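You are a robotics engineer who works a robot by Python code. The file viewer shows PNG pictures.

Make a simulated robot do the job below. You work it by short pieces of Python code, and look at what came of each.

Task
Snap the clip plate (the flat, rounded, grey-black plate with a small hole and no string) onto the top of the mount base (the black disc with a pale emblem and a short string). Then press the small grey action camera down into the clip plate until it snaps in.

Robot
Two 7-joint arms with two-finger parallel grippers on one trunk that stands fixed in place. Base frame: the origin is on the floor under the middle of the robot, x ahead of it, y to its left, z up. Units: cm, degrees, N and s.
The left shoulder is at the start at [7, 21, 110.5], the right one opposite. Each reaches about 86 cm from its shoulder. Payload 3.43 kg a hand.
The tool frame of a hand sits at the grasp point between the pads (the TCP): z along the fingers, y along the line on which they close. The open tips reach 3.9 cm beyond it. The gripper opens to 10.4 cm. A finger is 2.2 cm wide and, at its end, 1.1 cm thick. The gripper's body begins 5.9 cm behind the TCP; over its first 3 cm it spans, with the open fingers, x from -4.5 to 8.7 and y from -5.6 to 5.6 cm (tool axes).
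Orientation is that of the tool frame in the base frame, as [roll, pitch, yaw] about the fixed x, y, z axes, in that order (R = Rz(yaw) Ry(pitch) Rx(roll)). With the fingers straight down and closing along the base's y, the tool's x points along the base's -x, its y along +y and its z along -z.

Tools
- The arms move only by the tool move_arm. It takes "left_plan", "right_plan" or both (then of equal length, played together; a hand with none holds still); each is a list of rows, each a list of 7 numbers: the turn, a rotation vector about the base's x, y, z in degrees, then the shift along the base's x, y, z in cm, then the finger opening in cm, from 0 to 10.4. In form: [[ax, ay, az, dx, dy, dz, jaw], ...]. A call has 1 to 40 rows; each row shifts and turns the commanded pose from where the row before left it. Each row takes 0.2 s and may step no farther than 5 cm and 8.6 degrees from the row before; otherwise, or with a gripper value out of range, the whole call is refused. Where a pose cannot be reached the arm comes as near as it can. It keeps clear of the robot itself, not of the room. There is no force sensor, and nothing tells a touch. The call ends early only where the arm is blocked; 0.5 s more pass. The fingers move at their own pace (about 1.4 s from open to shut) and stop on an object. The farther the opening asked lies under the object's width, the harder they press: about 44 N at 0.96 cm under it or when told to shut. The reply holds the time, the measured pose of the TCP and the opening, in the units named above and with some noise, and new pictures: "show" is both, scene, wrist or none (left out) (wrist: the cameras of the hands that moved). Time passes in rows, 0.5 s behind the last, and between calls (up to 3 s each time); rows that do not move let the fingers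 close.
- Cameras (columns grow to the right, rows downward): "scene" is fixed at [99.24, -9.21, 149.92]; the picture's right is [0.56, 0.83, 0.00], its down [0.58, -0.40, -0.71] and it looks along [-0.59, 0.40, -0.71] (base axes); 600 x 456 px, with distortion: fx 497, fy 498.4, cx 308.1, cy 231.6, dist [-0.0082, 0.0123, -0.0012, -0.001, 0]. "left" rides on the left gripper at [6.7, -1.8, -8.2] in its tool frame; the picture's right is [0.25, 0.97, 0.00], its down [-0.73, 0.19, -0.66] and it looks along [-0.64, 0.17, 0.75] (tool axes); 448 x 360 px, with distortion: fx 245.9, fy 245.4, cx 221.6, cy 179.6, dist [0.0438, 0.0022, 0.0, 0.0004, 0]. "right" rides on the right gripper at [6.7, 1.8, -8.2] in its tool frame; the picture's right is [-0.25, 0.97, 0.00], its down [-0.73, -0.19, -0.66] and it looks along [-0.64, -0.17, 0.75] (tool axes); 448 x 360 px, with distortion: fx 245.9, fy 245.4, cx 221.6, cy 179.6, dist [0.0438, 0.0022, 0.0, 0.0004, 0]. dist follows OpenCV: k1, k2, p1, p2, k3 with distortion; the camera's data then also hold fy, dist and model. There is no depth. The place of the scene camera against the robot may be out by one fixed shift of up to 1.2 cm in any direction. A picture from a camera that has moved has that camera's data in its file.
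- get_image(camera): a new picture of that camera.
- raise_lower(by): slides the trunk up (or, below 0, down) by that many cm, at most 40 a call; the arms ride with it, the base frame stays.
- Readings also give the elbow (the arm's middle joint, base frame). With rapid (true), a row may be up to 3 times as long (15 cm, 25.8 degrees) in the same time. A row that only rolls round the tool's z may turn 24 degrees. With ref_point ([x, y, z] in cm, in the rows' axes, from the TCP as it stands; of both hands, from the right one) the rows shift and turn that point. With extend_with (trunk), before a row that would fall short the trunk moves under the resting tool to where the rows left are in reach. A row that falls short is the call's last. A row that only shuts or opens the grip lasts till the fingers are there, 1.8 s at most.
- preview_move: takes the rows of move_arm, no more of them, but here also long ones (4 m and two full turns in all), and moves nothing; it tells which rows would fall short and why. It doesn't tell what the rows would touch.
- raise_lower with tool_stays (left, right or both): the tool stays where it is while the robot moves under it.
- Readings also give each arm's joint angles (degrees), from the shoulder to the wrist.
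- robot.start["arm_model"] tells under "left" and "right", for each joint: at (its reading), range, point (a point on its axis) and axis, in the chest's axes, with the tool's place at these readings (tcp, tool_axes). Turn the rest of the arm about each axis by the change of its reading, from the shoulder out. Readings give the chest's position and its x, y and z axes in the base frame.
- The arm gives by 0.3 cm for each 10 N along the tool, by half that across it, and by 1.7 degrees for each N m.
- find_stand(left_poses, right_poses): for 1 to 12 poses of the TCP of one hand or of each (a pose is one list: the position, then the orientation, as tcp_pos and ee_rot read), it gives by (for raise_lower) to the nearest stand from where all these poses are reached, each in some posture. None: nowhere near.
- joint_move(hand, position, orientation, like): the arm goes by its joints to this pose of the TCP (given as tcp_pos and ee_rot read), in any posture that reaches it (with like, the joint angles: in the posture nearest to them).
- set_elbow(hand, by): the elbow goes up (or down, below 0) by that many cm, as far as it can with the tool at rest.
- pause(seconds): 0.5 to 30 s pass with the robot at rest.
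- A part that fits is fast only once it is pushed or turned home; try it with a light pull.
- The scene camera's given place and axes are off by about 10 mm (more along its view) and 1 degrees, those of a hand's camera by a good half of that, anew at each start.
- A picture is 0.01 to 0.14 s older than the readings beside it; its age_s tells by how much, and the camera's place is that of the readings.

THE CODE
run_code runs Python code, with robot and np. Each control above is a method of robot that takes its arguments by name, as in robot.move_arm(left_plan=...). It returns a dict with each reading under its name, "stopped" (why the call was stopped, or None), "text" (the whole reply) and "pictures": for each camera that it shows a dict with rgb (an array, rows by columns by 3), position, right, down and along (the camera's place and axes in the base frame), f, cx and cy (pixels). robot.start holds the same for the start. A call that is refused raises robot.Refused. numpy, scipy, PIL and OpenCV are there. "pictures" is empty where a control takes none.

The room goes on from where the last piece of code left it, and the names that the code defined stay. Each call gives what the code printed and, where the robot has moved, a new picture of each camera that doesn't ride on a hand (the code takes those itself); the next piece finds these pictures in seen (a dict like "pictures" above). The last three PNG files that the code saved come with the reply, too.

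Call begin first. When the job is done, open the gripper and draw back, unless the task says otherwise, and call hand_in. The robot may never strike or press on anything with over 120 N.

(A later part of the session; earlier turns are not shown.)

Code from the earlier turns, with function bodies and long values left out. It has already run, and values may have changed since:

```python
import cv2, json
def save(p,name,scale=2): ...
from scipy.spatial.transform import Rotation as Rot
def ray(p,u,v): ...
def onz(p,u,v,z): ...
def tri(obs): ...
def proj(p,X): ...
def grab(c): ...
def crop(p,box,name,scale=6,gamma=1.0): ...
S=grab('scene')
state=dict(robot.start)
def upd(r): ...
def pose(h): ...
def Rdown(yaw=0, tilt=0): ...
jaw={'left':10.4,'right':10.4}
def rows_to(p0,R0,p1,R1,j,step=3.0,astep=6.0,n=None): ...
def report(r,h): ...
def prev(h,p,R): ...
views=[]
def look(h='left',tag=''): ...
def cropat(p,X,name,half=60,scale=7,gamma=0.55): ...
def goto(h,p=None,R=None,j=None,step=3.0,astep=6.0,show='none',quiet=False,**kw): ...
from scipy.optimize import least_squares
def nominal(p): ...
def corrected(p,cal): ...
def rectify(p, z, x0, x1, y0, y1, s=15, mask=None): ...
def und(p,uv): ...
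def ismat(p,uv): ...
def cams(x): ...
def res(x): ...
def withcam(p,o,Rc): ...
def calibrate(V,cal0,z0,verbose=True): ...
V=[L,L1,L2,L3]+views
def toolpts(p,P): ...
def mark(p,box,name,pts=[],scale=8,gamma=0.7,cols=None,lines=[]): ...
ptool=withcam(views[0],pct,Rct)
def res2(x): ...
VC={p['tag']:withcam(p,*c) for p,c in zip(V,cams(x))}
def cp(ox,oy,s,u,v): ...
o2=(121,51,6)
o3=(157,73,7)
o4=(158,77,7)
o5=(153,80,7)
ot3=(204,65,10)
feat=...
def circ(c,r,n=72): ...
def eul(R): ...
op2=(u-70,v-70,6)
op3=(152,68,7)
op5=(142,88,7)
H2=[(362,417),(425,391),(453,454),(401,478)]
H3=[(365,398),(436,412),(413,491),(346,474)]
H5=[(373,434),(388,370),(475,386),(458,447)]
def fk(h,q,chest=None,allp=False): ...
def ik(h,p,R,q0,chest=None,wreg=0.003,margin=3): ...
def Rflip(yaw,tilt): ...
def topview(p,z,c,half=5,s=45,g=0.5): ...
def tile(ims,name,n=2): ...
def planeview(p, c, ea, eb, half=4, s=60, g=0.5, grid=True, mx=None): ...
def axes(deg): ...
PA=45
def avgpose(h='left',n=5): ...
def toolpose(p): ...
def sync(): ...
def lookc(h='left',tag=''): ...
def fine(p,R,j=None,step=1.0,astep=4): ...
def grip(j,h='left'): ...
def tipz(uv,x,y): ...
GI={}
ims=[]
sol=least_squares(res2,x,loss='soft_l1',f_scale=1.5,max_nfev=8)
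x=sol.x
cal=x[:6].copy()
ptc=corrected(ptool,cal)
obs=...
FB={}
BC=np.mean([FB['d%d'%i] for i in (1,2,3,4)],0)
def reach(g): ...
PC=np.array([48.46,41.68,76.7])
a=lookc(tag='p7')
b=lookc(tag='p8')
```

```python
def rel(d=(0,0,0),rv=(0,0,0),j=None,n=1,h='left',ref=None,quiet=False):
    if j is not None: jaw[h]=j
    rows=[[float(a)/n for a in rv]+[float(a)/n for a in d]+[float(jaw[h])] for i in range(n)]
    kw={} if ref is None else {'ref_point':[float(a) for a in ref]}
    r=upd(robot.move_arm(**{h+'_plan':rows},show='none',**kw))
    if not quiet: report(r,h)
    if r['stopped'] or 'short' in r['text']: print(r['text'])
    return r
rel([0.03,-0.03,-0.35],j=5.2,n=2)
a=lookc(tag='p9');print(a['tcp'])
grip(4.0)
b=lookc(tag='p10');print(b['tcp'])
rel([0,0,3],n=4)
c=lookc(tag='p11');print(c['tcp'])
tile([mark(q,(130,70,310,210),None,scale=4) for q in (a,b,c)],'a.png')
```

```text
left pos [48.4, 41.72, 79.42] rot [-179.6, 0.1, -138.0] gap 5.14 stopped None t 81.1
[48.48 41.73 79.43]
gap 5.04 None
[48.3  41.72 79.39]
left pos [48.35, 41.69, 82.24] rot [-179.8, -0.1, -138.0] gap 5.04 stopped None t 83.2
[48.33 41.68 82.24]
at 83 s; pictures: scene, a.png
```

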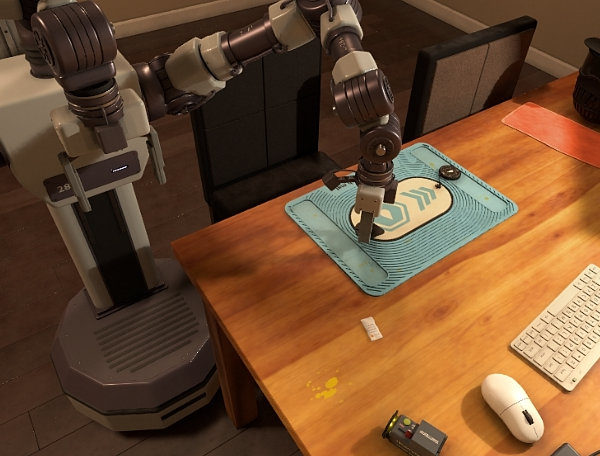

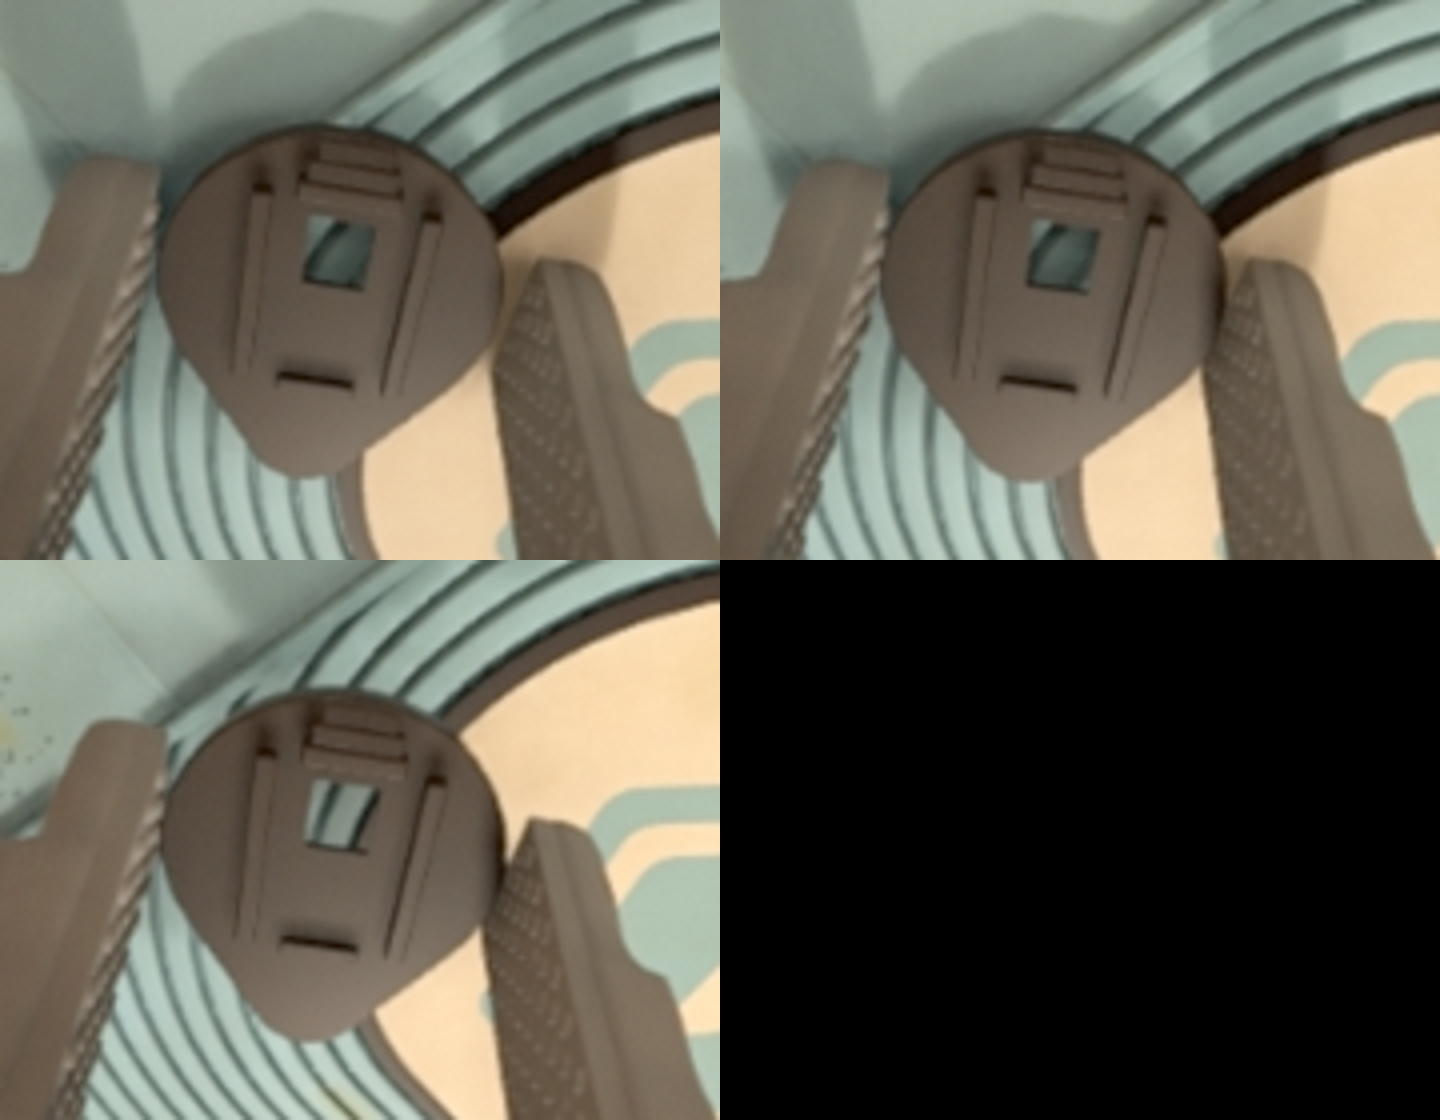

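```python
r=goto('left',[48,40,98],Rdown(0,0))
print(state['left_joint angles'],state['right_joint angles'])
def Rpoint(az,el,roll=0):
    # fingers along azimuth az, elevation el; roll 0: camera below
    return Rdown(az,90+el)*Rot.from_euler('z',roll,degrees=True)
def path_ik(h,q,p0,R0,p1,R1,n=12):
    out=[]
    rv=(R1*R0.inv()).as_rotvec()
    for s in np.linspace(0,1,n+1)[1:]:
        q,e=ik(h,p0+(np.array(p1)-p0)*s,Rot.from_rotvec(rv*s)*R0,q,margin=1);out.append(e)
    return q,max(out)
p0,R0=pose('left')
for az,roll in((-60,0),(-60,90),(-60,-90),(-60,180),(-75,90),(-75,-90)):
    q,e=path_ik('left',state['left_joint angles'],p0,R0,[48,22,100],Rpoint(az,10,roll));print(az,roll,q.round(),round(e,2))
for yaw in (120,105):
    q,e=ik('right',np.array([53,12,103]),Rdown(yaw,10),[150,5,-110,90,-60,60,80]);print(q.round(),e)
```

```text
left pos [48.12, 39.9, 98.14] rot [179.9, 0.4, 179.6] gap 5.04 stopped None t 85.3
[-26.1, 146.5, 23.4, 86.3, -75.2, 49.1, 118.3] [155.8, 5.0, -111.5, 99.1, -62.0, 62.2, -172.7]
-60 0 [-45. 101.  29. 124.  28.  20.  91.] 0.0
-60 90 [-39. 103.  20. 124.  32.  20.   1.] 0.0
-60 -90 [-65.  97.  50. 127.  25.  17. 171.] 2.47
-60 180 [-65. 134.  54.  60. -83. 114. 171.] 14.14
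-75 90 [ 32.  64. -12. 113. -25.  40.  -7.] 0.0
-75 -90 [-65. 100.  52. 118.  22.  34. 171.] 4.18
[ 139.  -20. -141.   48.  -30.   85.   72.] 0.008589689665910607
[ 139.  -20. -138.   50.  -39.   81.   79.] 0.007028617650989801
at 85 s; pictures: scene
```

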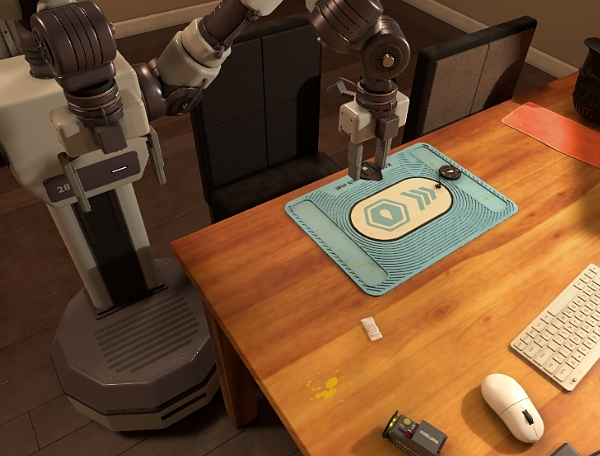

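```python
r=goto('right',[44,0,104.6],Rdown(-120,0),astep=8)
r=goto('right',[50,4,105],Rdown(-240,10),astep=8)
print(state['right_joint angles'])
r=goto('left',[48,24,99],Rpoint(-60,10,0))
print(state['left_joint angles'],state['left_elbow'])
a=lookc('right','u1');save(a,'a.png')
S3=grab('scene');cropat(S3,pose('left')[0],'b.png',50,8,0.5)
```

```text
right pos [43.84, -0.09, 104.47] rot [-180.0, 0.4, 59.8] gap 10.39 stopped None t 89.8
right pos [49.82, 4.11, 105.24] rot [179.8, 9.6, -60.0] gap 10.39 stopped None t 93.4
[144.3, -9.9, -129.6, 60.7, -69.1, 77.1, 38.2]
left pos [48.13, 24.12, 98.95] rot [-1.8, 80.1, -61.9] gap 5.04 stopped None t 97.9
[-37.4, 100.1, 18.7, 122.5, 29.8, 23.6, 90.9] [13.69, 55.36, 102.62]
b.png origin 250 138 scale 8
at 98 s; pictures: scene, a.png, b.png
```

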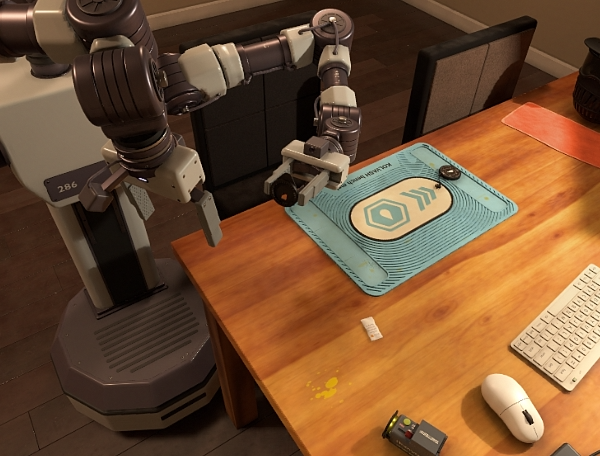

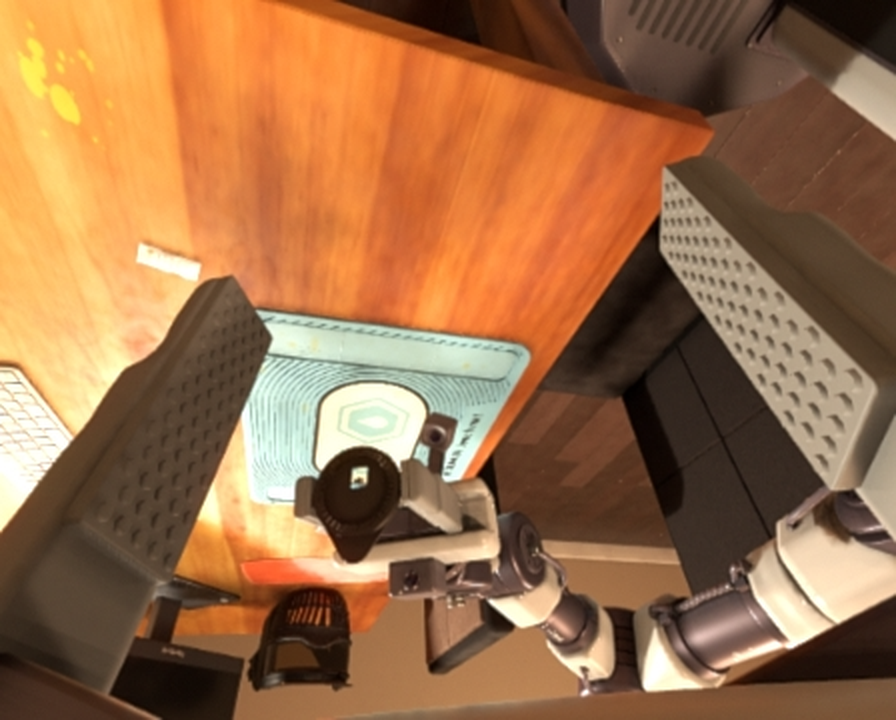

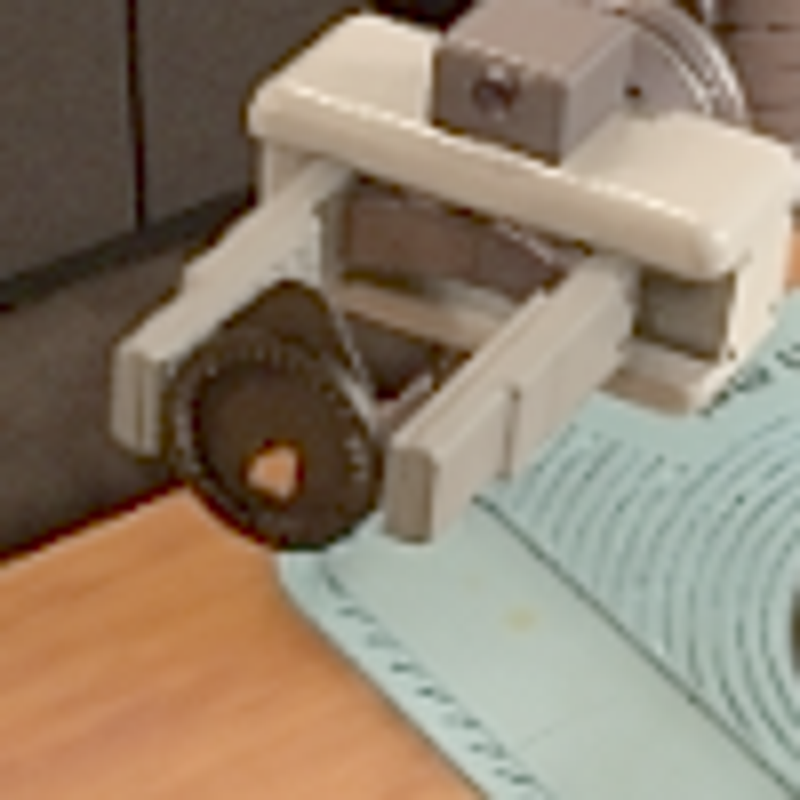

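```python
r=goto('right',[52,13,101],Rdown(-240,22))
a=lookc('right','u2');save(a,'a.png')
tl,Rl=sync()
cropat(a,tl+Rl.apply([0,0,2.8]),'b.png',55,8,0.45)
for z in (85,90,95,100): print(z,onz(S,183,55,z),onz(S,322,15,z),onz(S,425,52,z))
print(tri([(S3,318,152),(VC['u1'],624/2,397/2)]))
```

```text
right pos [52.17, 13.02, 100.74] rot [179.8, 22.2, -60.3] gap 10.39 stopped None t 99.1
b.png origin 167 157 scale 8
85 [-34.21  38.15  85.  ] [-35.3   87.92  85.  ] [ 3.47 97.1  85.  ]
90 [-23.93  34.5   90.  ] [-24.94  80.44  90.  ] [10.84 88.91 90.  ]
95 [-13.65  30.85  95.  ] [-14.58  72.96  95.  ] [18.22 80.72 95.  ]
100 [ -3.37  27.21 100.  ] [ -4.22  65.48 100.  ] [ 25.59  72.53 100.  ]
(array([-14.46,  72.26,  49.18]), [0.04, 0.04])
at 99 s; pictures: scene, a.png, b.png
```

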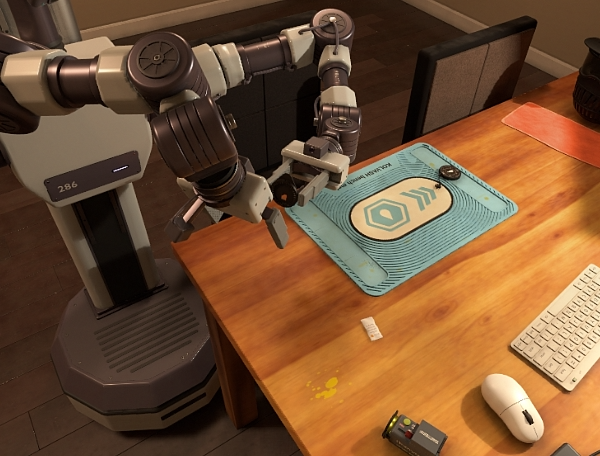

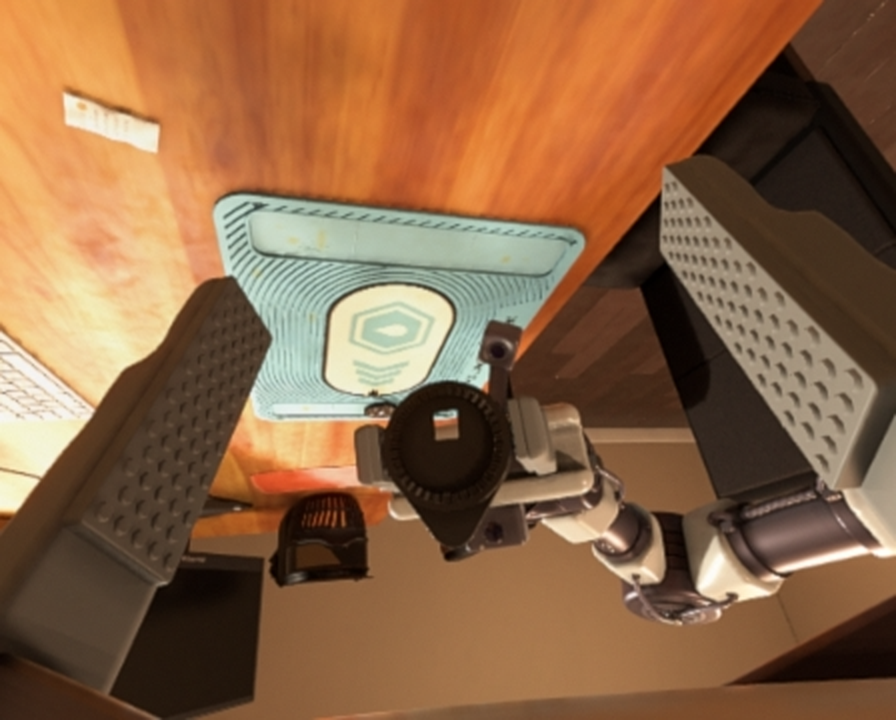

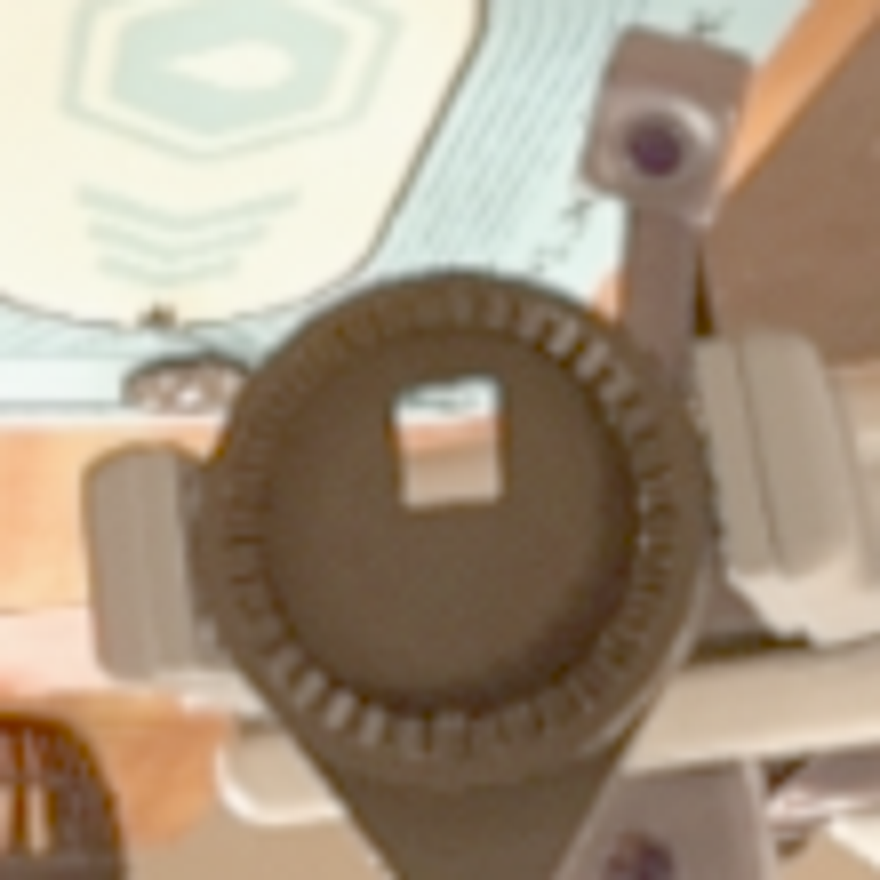

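```python
r=goto('right',[46,-2,106],Rdown(-240,10))
r=goto('left',[48,40,98],Rdown(-30,0))
print(state['left_joint angles'])
a=lookc(tag='h1')
D=np.array([FB['d%d'%i] for i in (1,2,3,4)]);nB=np.linalg.svd(D-D.mean(0))[2][2];nB*=np.sign(nB[2]);print(nB,np.degrees(np.arccos(nB[2])))
ea=np.cross([0,1,0],nB);ea/=np.linalg.norm(ea);eb=np.cross(nB,ea)
ims=[]
for t in ('base3','base4','base5','t3','t4','base2'):
    im=planeview(VC[t],BC,ea,eb,half=3.5,s=65,g=0.7,grid=False)
    for rr in (1.43,2.35,2.6): cv2.circle(im,(227,227),int(rr*65),(255,0,0),1,cv2.LINE_AA)
    ims.append(im)
tile(ims,'a.png',3)
tile([mark(q,(130,70,310,210),None,scale=4) for q in (VC['p11'],a)],'b.png')
```

```text
right pos [45.99, -2.05, 106.12] rot [-179.6, 10.2, -60.2] gap 10.39 stopped None t 100.9
left pos [47.9, 39.98, 97.98] rot [179.9, -0.1, 149.8] gap 5.04 stopped None t 104.9
[-25.6, 147.0, 22.0, 87.0, -74.2, 49.8, 88.9]
[0.   0.07 1.  ] 3.9737097205716156
at 105 s; pictures: scene, a.png, b.png
```

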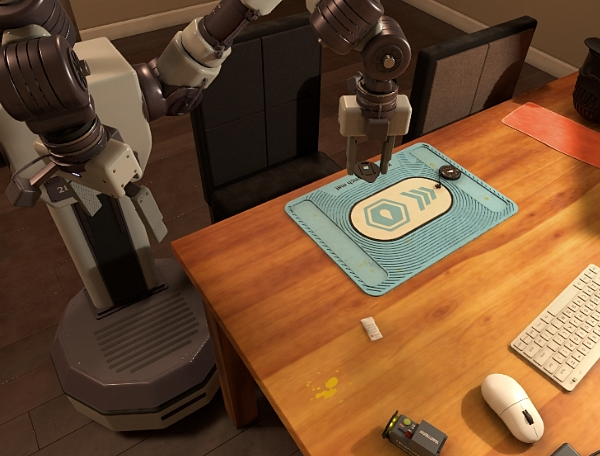

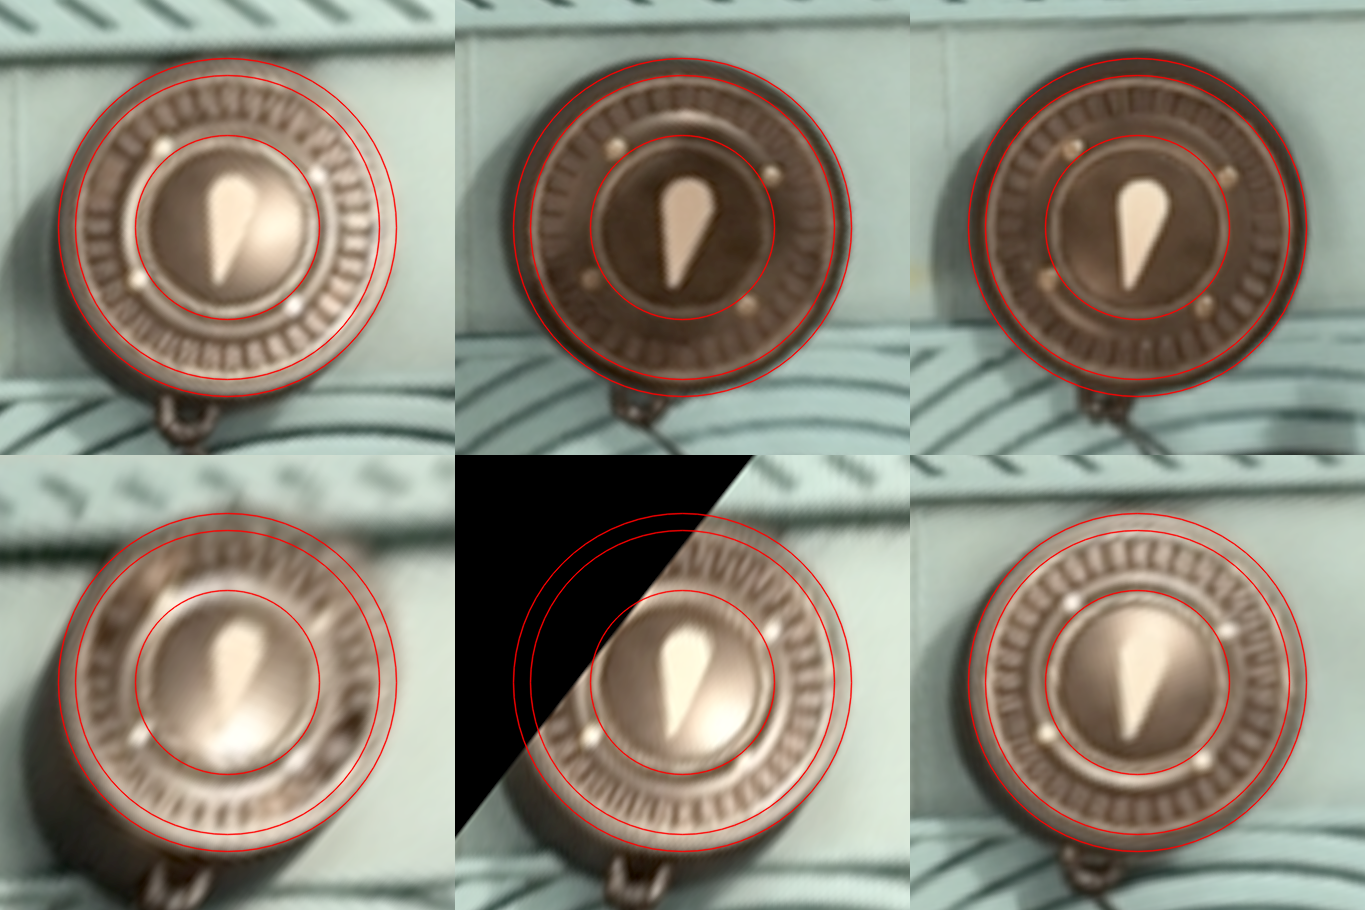

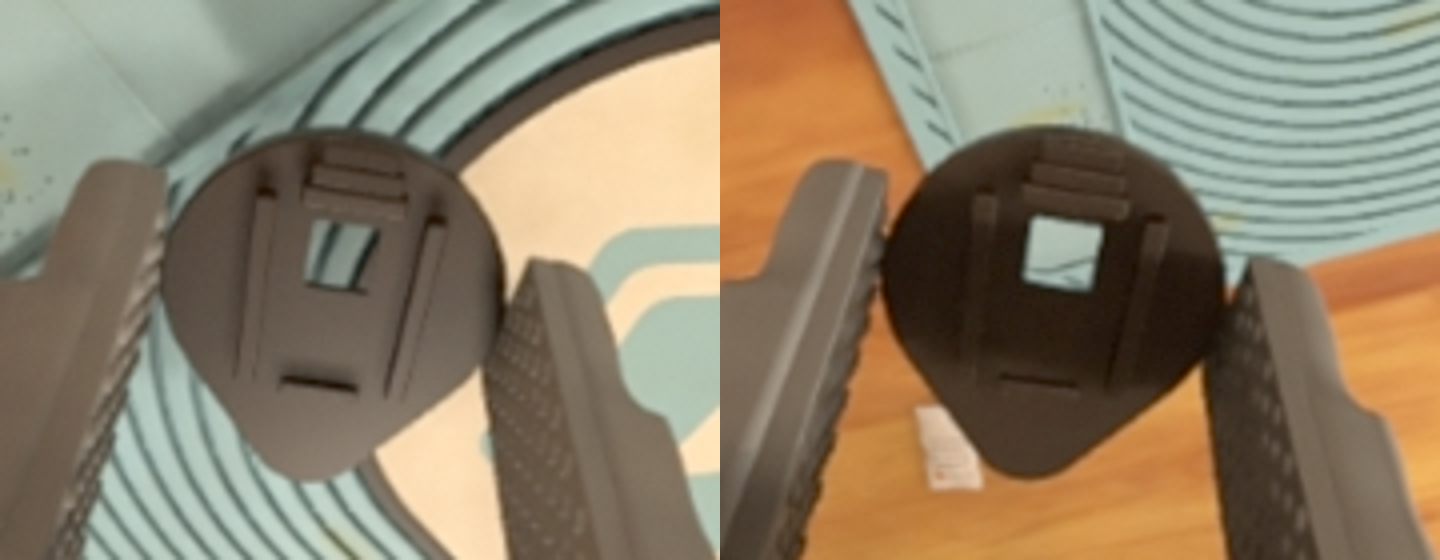

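```python
def intool(p): 
    q=dict(ptc); q['rgb']=p['rgb']; return q
def outline(p,c,ea,eb,angs,r0=1.9,r1=3.0):
    pts=[]
    for a in angs:
        rr=np.arange(r0,r1,0.01); P=np.array(c)+rr[:,None]*(np.cos(np.radians(a))*ea+np.sin(np.radians(a))*eb)
        uv=proj(p,P).astype(np.float32); g=cv2.remap(p['rgb'].astype(np.float32).sum(2),uv[:,0:1].copy(),uv[:,1:2].copy(),cv2.INTER_LINEAR).ravel()
        from scipy.ndimage import gaussian_filter1d
        d=gaussian_filter1d(g,4,order=1); k=np.argmax(d); pts.append((a,rr[k]))
    return np.array(pts)
tq=intool(VC['h1'])
ang=np.radians(3.5); eaT=np.array([-np.cos(ang),np.sin(ang),0]); ebT=np.cross([0,0,-1],eaT)
print(eaT,ebT)
ims=[planeview(intool(VC[t]),[0,0,2.7],eaT,ebT,half=4,s=60,mx=150,g=0.7) for t in ('p11','h1')]+[planeview(VC[t],PC,*axes(PA),half=4,s=60,mx=150,g=0.7) for t in ('p4','p8')]
for im in ims: cv2.circle(im,(240,240),int(2.38*60),(0,255,0),1,cv2.LINE_AA)
tile(ims,'a.png')
```

```text
[-1.    0.06  0.  ] [0.06 1.   0.  ]
at 105 s; pictures: a.png
```

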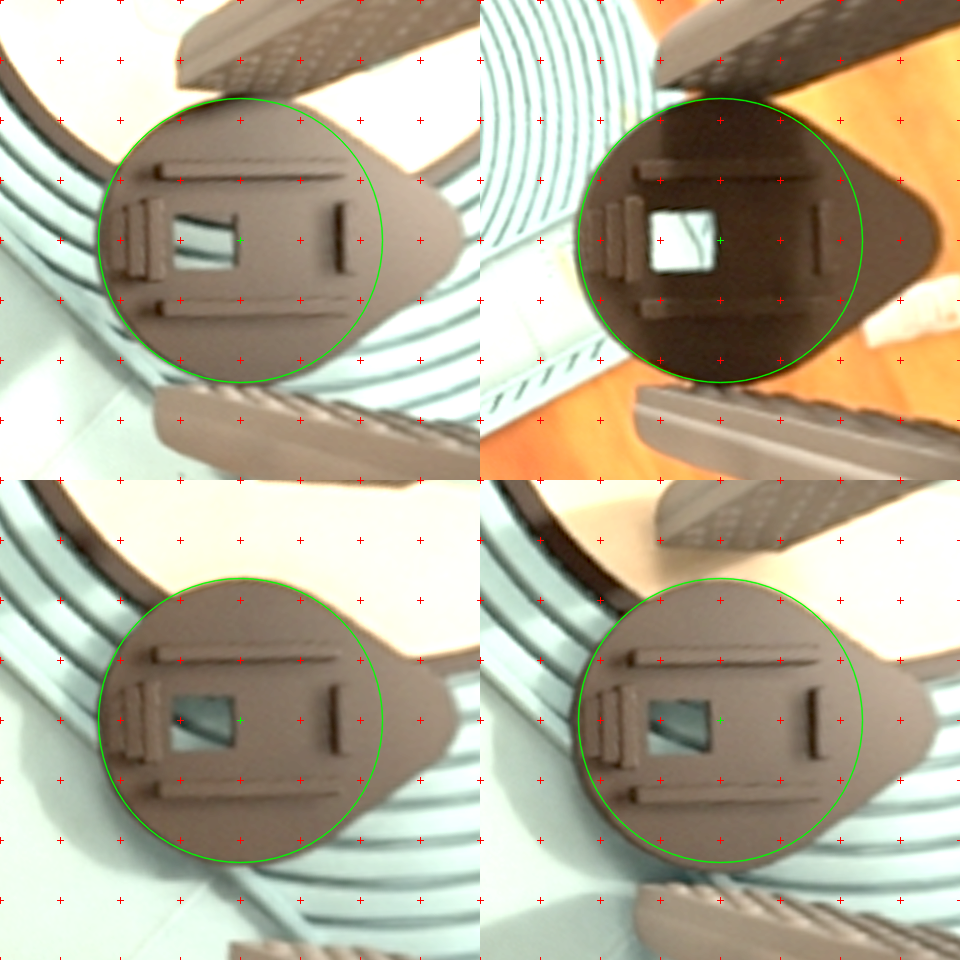

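```python
def Rtilt(n):
    ax=np.cross([0,0,1],n); return Rot.from_rotvec(ax/np.linalg.norm(ax)*np.arcsin(np.linalg.norm(ax)))
RB=Rtilt(nB)*Rdown(-107.5,0)
P_seat=BC+nB*3.05
print(P_seat)
r=goto('left',P_seat+nB*12,RB)
r=fine(P_seat+nB*6,RB,step=2)
a=lookc(tag='s1')
r=rel(-nB*3,n=3)
b=lookc(tag='s2');print(b['tcp'],P_seat+nB*3,np.degrees((b['R']*RB.inv()).as_rotvec()))
def baseview(q,c=None):
    im=planeview(q,BC if c is None else c,ea,eb,half=3.5,s=65,g=0.7,grid=False)
    for rr in (1.43,2.35,2.6): cv2.circle(im,(227,227),int(rr*65),(255,0,0),1,cv2.LINE_AA)
    return im
tile([baseview(q) for q in (a,b)],'a.png');save(b,'b.png')
```

```text
[42.16 72.95 79.96]
left pos [42.08, 73.77, 92.13] rot [178.5, 4.2, 72.6] gap 5.04 stopped None t 108.3
at [42.41 73.63 85.87] [179.4   3.9  72.7] want [42.18 73.37 85.94] gap 5.04 stopped None t 109.5
left pos [42.34, 73.06, 83.09] rot [179.3, 3.8, 72.6] gap 5.04 stopped None t 111.2
[42.49 73.19 83.14] [42.17 73.16 82.95] [0.23 0.35 0.15]
at 111 s; pictures: scene, a.png, b.png
```

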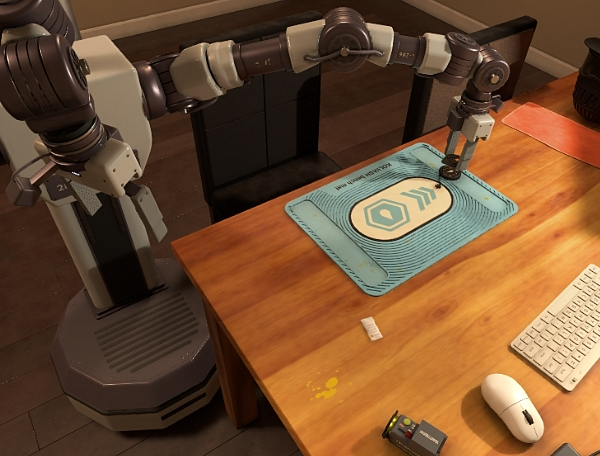

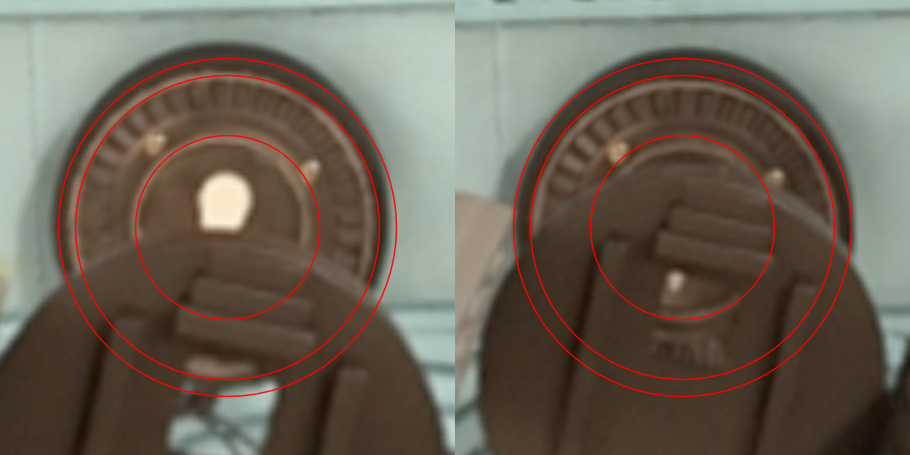

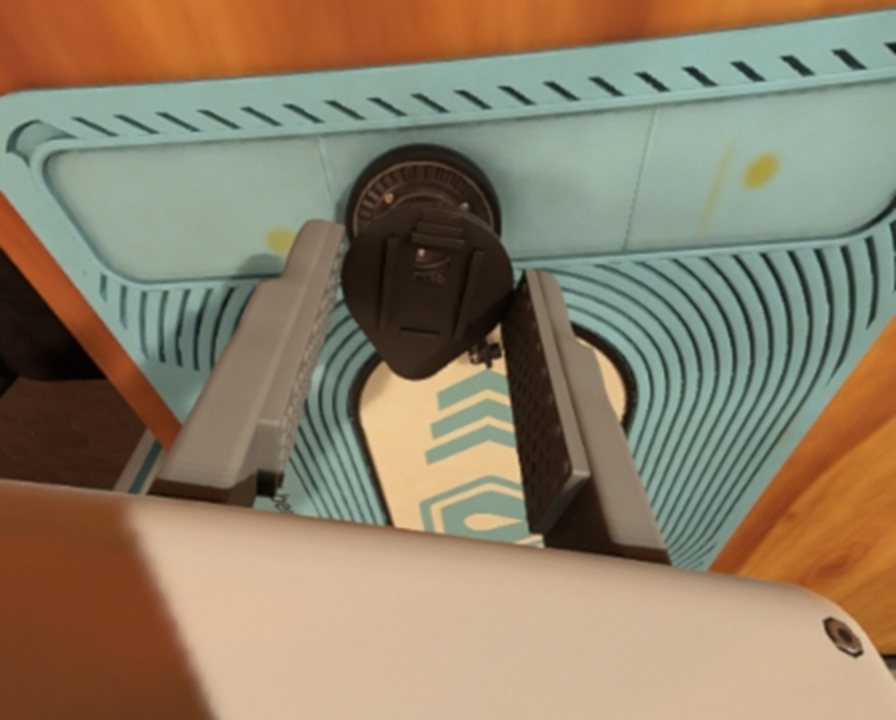

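```python
r=rel([-0.3,-0.12,0],n=1)
c=lookc(tag='s3');print(c['tcp'])
r=rel(-nB*1.6,n=3)
d=lookc(tag='s4');print(d['tcp'])
# base seen in the tool frame: planes at the expected distance
ims=[]
for q in (c,d):
    zt=(q['tcp']-BC)@nB; print('base plane at tool z',zt, q['R'].inv().apply(BC-q['tcp']))
    im=planeview(intool(q),[0,0,zt],[0,1,0],[1,0,0],half=3.5,s=100,g=0.6,mx=200,grid=False)
    for rr in (1.3,2.3,2.6): cv2.circle(im,(350,350),int(rr*100),(255,0,0),1,cv2.LINE_AA)
    cv2.line(im,(350,0),(350,700),(0,255,0),1);ims.append(im)
tile(ims,'a.png')
```

```text
left pos [41.87, 72.9, 83.08] rot [179.3, 3.7, 72.6] gap 5.04 stopped None t 111.7
[42.01 72.97 83.11]
left pos [41.91, 72.76, 81.46] rot [179.4, 3.8, 72.6] gap 5.04 stopped None t 112.7
[42.1  72.94 81.57]
base plane at tool z 6.1932822783593044 [0.22 0.14 6.19]
base plane at tool z 4.659658513384824 [0.13 0.06 4.66]
at 113 s; pictures: scene, a.png
```

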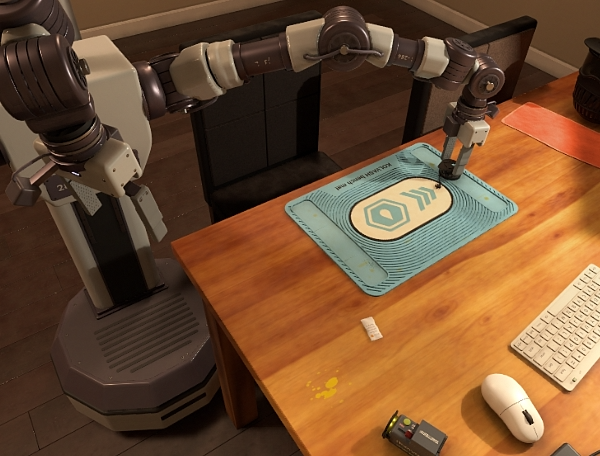

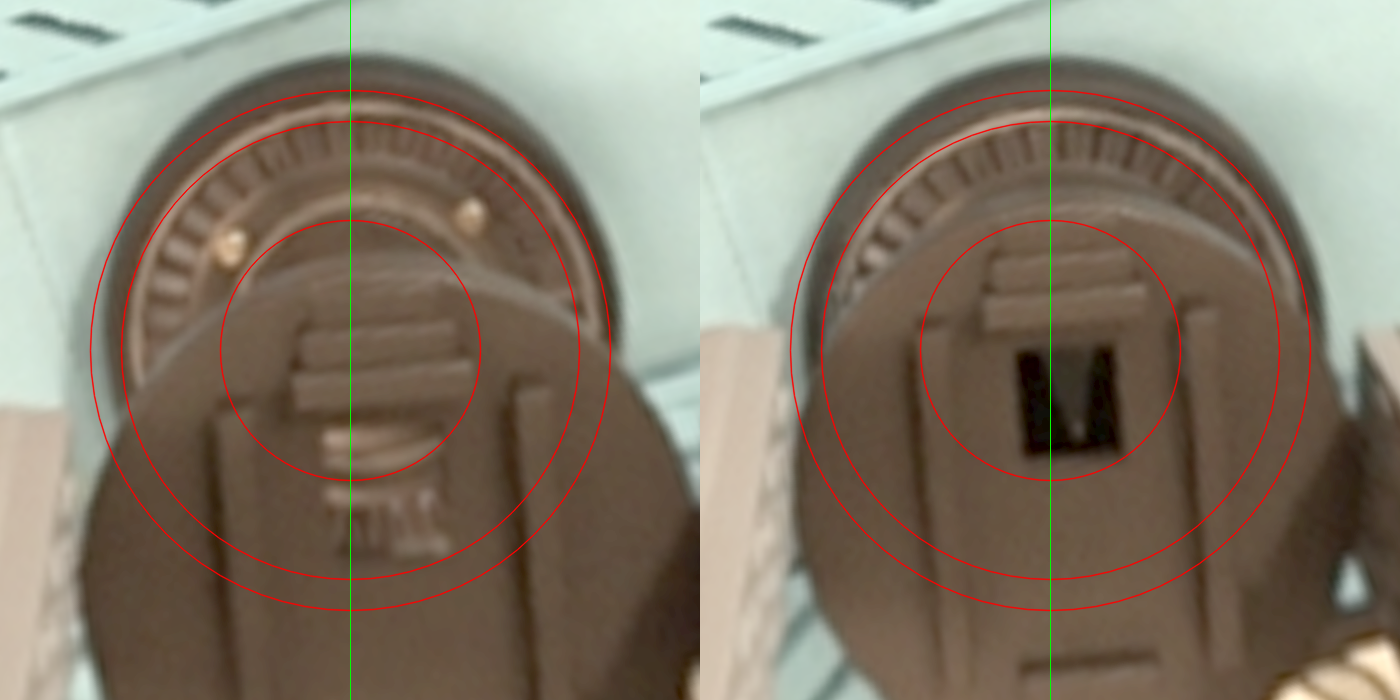

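```python
dd=d['R'].apply([0.08,0.12,0])
r=rel(dd-nB*1.0,n=2)
seq=[lookc(tag='s5')];print((seq[-1]['tcp']-BC)@nB)
for k,s_ in enumerate((0.35,0.3,0.3)):
    r=rel(-nB*s_,n=2);seq.append(lookc(tag='s%d'%(6+k)));print((seq[-1]['tcp']-BC)@nB,seq[-1]['R'].inv().apply(BC-seq[-1]['tcp']))
tile([mark(q,(140,70,290,200),None,scale=4,gamma=0.55) for q in seq],'a.png')
```

```text
left pos [42.02, 72.91, 80.43] rot [179.4, 3.8, 72.6] gap 5.04 stopped None t 113.4
3.576914164481691
left pos [42.16, 72.74, 80.17] rot [179.4, 3.8, 72.6] gap 5.04 stopped None t 113.9
3.248238590227475 [0.22 0.02 3.25]
left pos [41.96, 72.8, 80.16] rot [179.3, 3.7, 72.6] gap 5.04 stopped None t 114.4
3.2711305714211174 [0.21 0.06 3.27]
left pos [42.13, 72.8, 80.14] rot [179.3, 3.2, 72.6] gap 5.04 stopped None t 115.3
3.286141428121881 [-0.08  0.03  3.29]
at 115 s; pictures: scene, a.png
```

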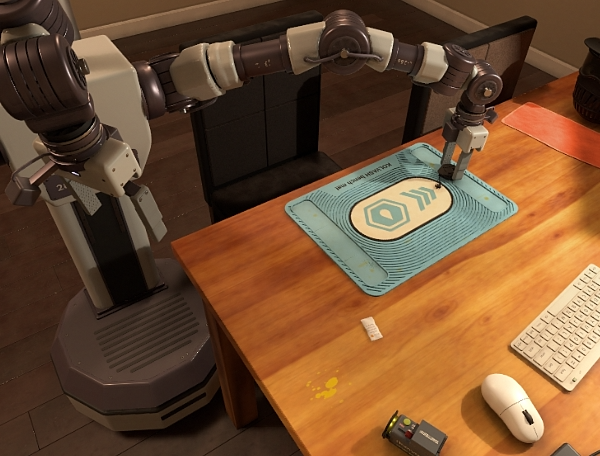

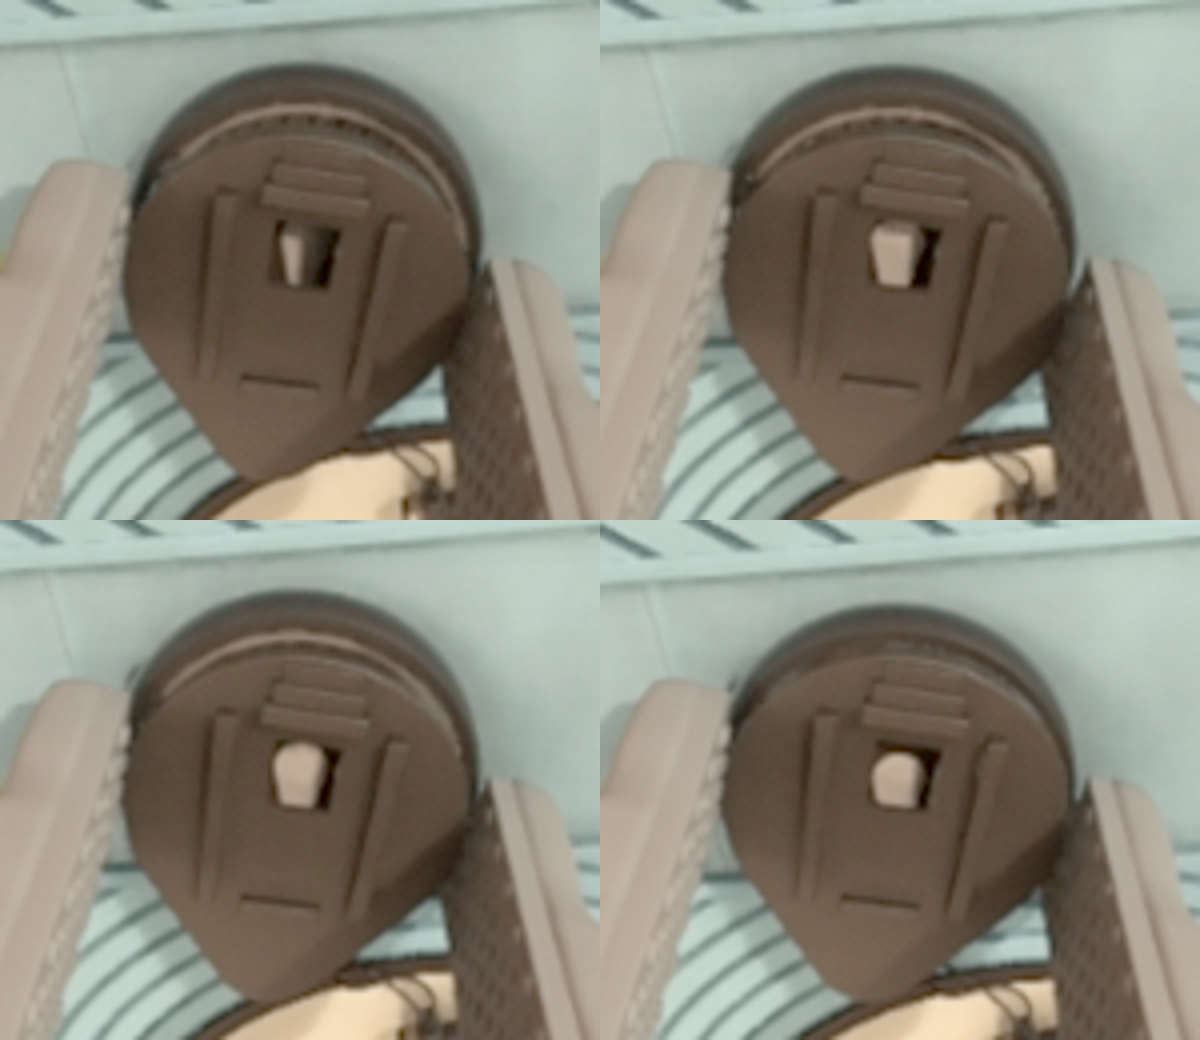

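```python
ims=[]
for q,zt in ((VC['s4'],4.66),(VC['s5'],3.58),(VC['s7'],3.27),(VC['s8'],3.25)):
    im=planeview(intool(q),[0,0,zt+0.8],[0,1,0],[1,0,0],half=3.5,s=70,g=0.6,mx=200,grid=False)
    cv2.circle(im,(245,245),int(2.6*70),(255,0,0),1,cv2.LINE_AA);ims.append(im)
    o=outline(intool(q),[0,0,zt+0.8],np.array([1.,0,0]),np.array([0,1.,0]),np.arange(-55,56,5),2.3,3.3)
    pts=np.c_[o[:,1]*np.cos(np.radians(o[:,0])),o[:,1]*np.sin(np.radians(o[:,0]))]
    s_=least_squares(lambda c:np.linalg.norm(pts-c,axis=1)-2.6,[0,0],loss='soft_l1',f_scale=0.02);print(s_.x,np.std(s_.fun))
tile(ims,'a.png')
```

```text
[0.09 0.16] 0.012864282293811079
[0.04 0.11] 0.10761852193498683
[0.03 0.02] 0.00894964627653591
[-0.15  0.03] 0.006817621168472982
at 115 s; pictures: a.png
```

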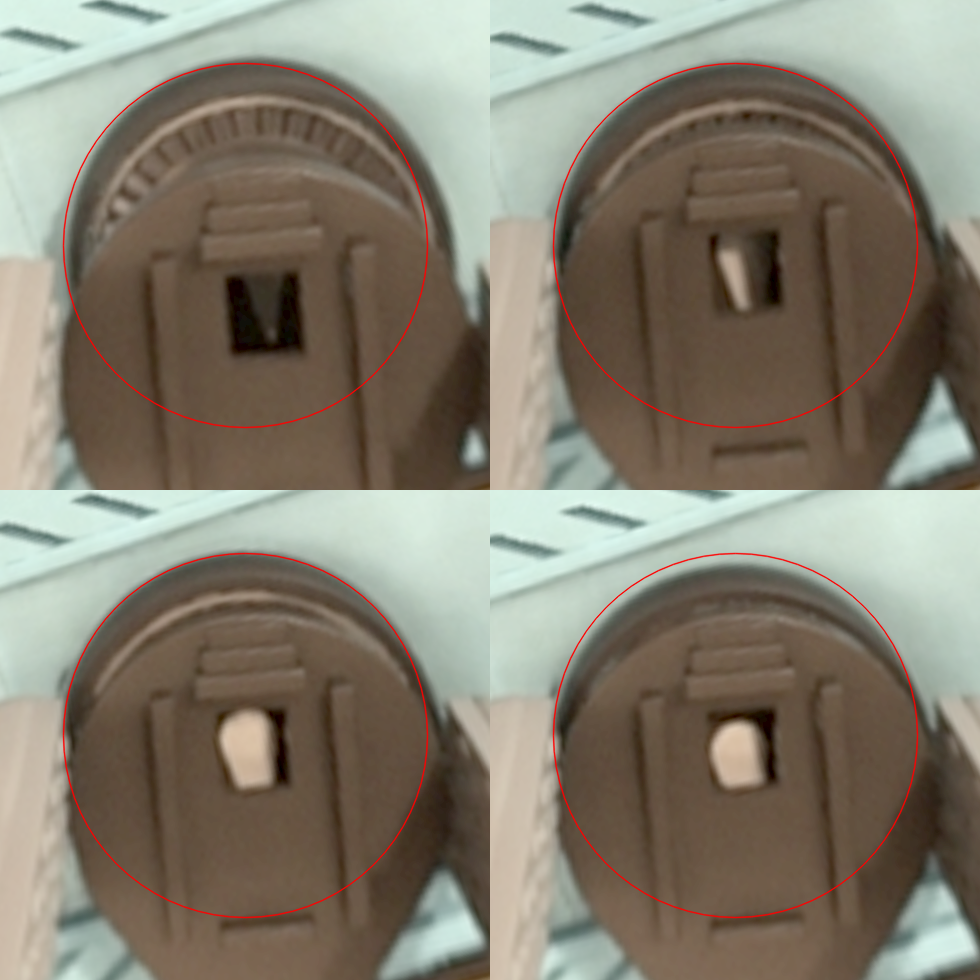

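```python
r=rel(nB*0.6,n=2); a=lookc(tag='s9');print((a['tcp']-BC)@nB)
r=rel(nB*0.7,n=3); b=lookc(tag='s10');print((b['tcp']-BC)@nB)
tile([mark(q,(120,50,310,200),None,scale=4,gamma=0.55) for q in (VC['s8'],a,b)],'a.png')
```

```text
left pos [42.23, 72.78, 80.26] rot [179.5, 3.8, 72.5] gap 5.04 stopped None t 116.2
3.3000973023202334
left pos [42.34, 72.82, 80.94] rot [179.5, 3.7, 72.5] gap 5.04 stopped None t 117.1
4.14468852472046
at 117 s; pictures: scene, a.png
```

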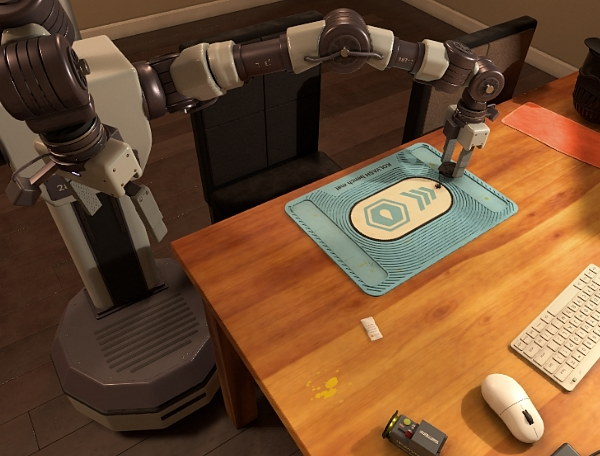

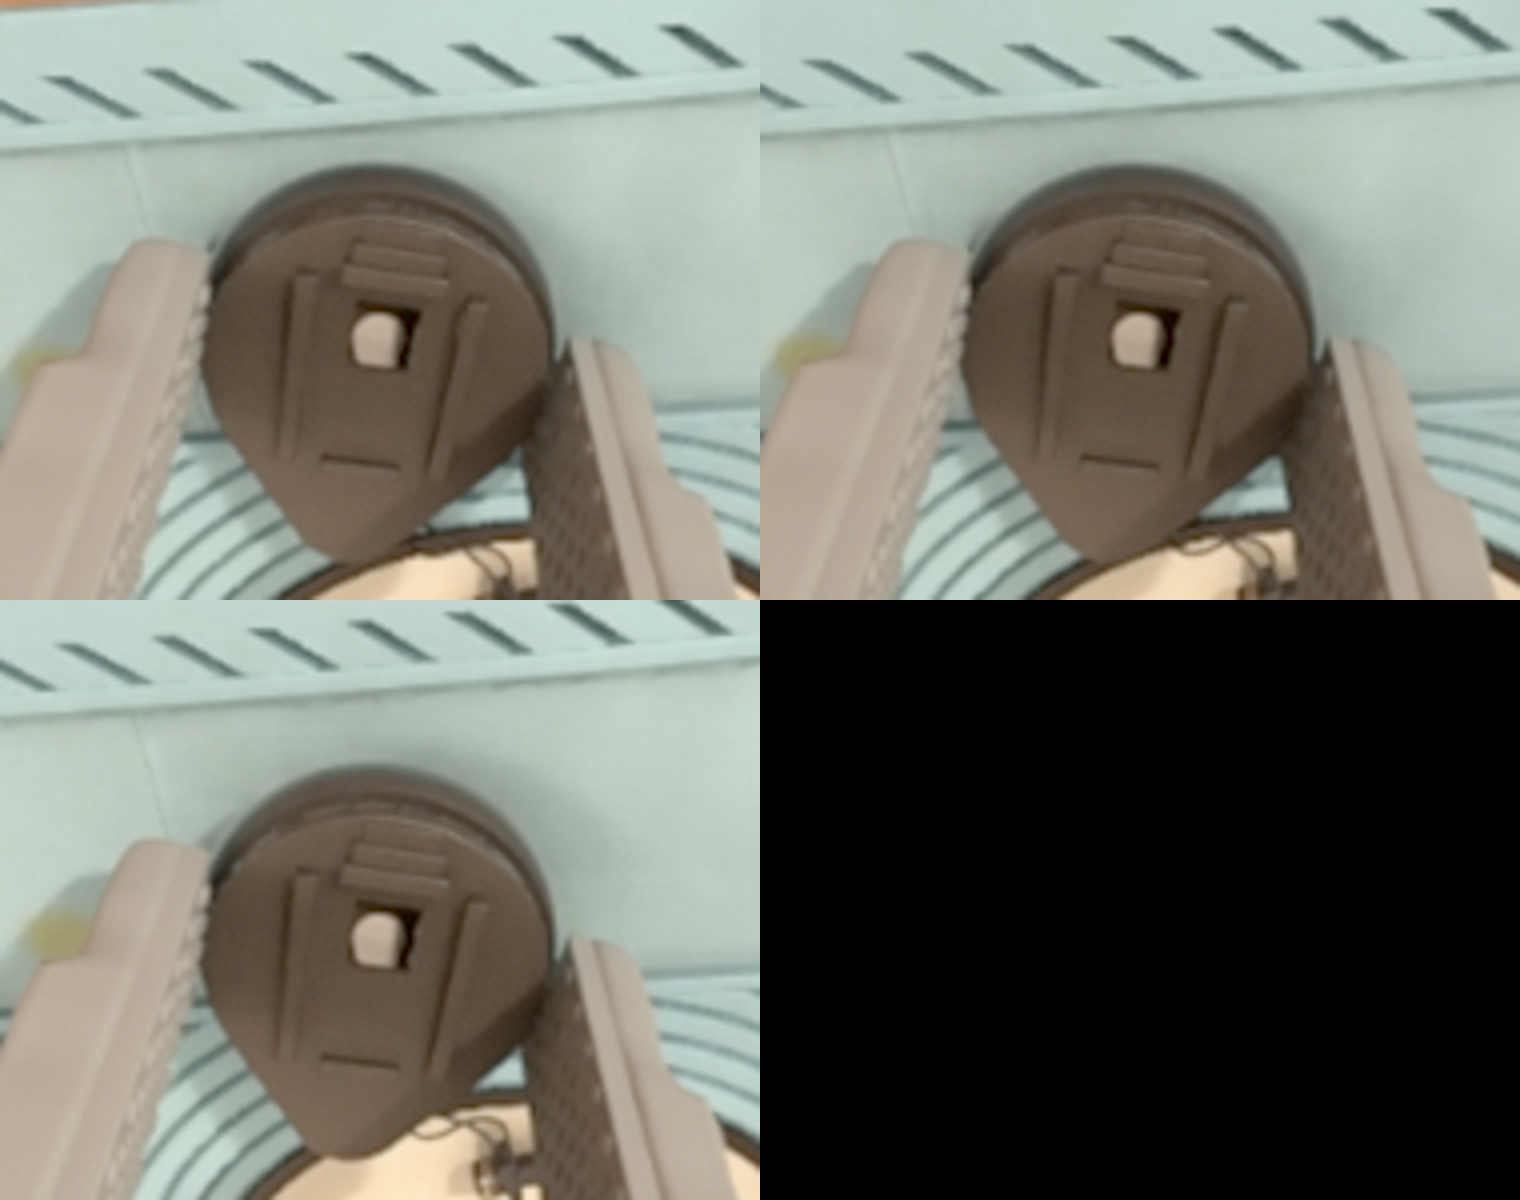

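```python
ims=[]
for t in ('base2','base5','base4','s1'):
    im=planeview(VC[t],[BC[0],BC[1],76.1],[1,0,0],[0,1,0],half=7,s=35,g=1.0)
    cv2.circle(im,(245,245),int(2.6*35),(255,0,0),1,cv2.LINE_AA);ims.append(im)
tile(ims,'a.png')
```

```text
at 117 s; pictures: a.png
```

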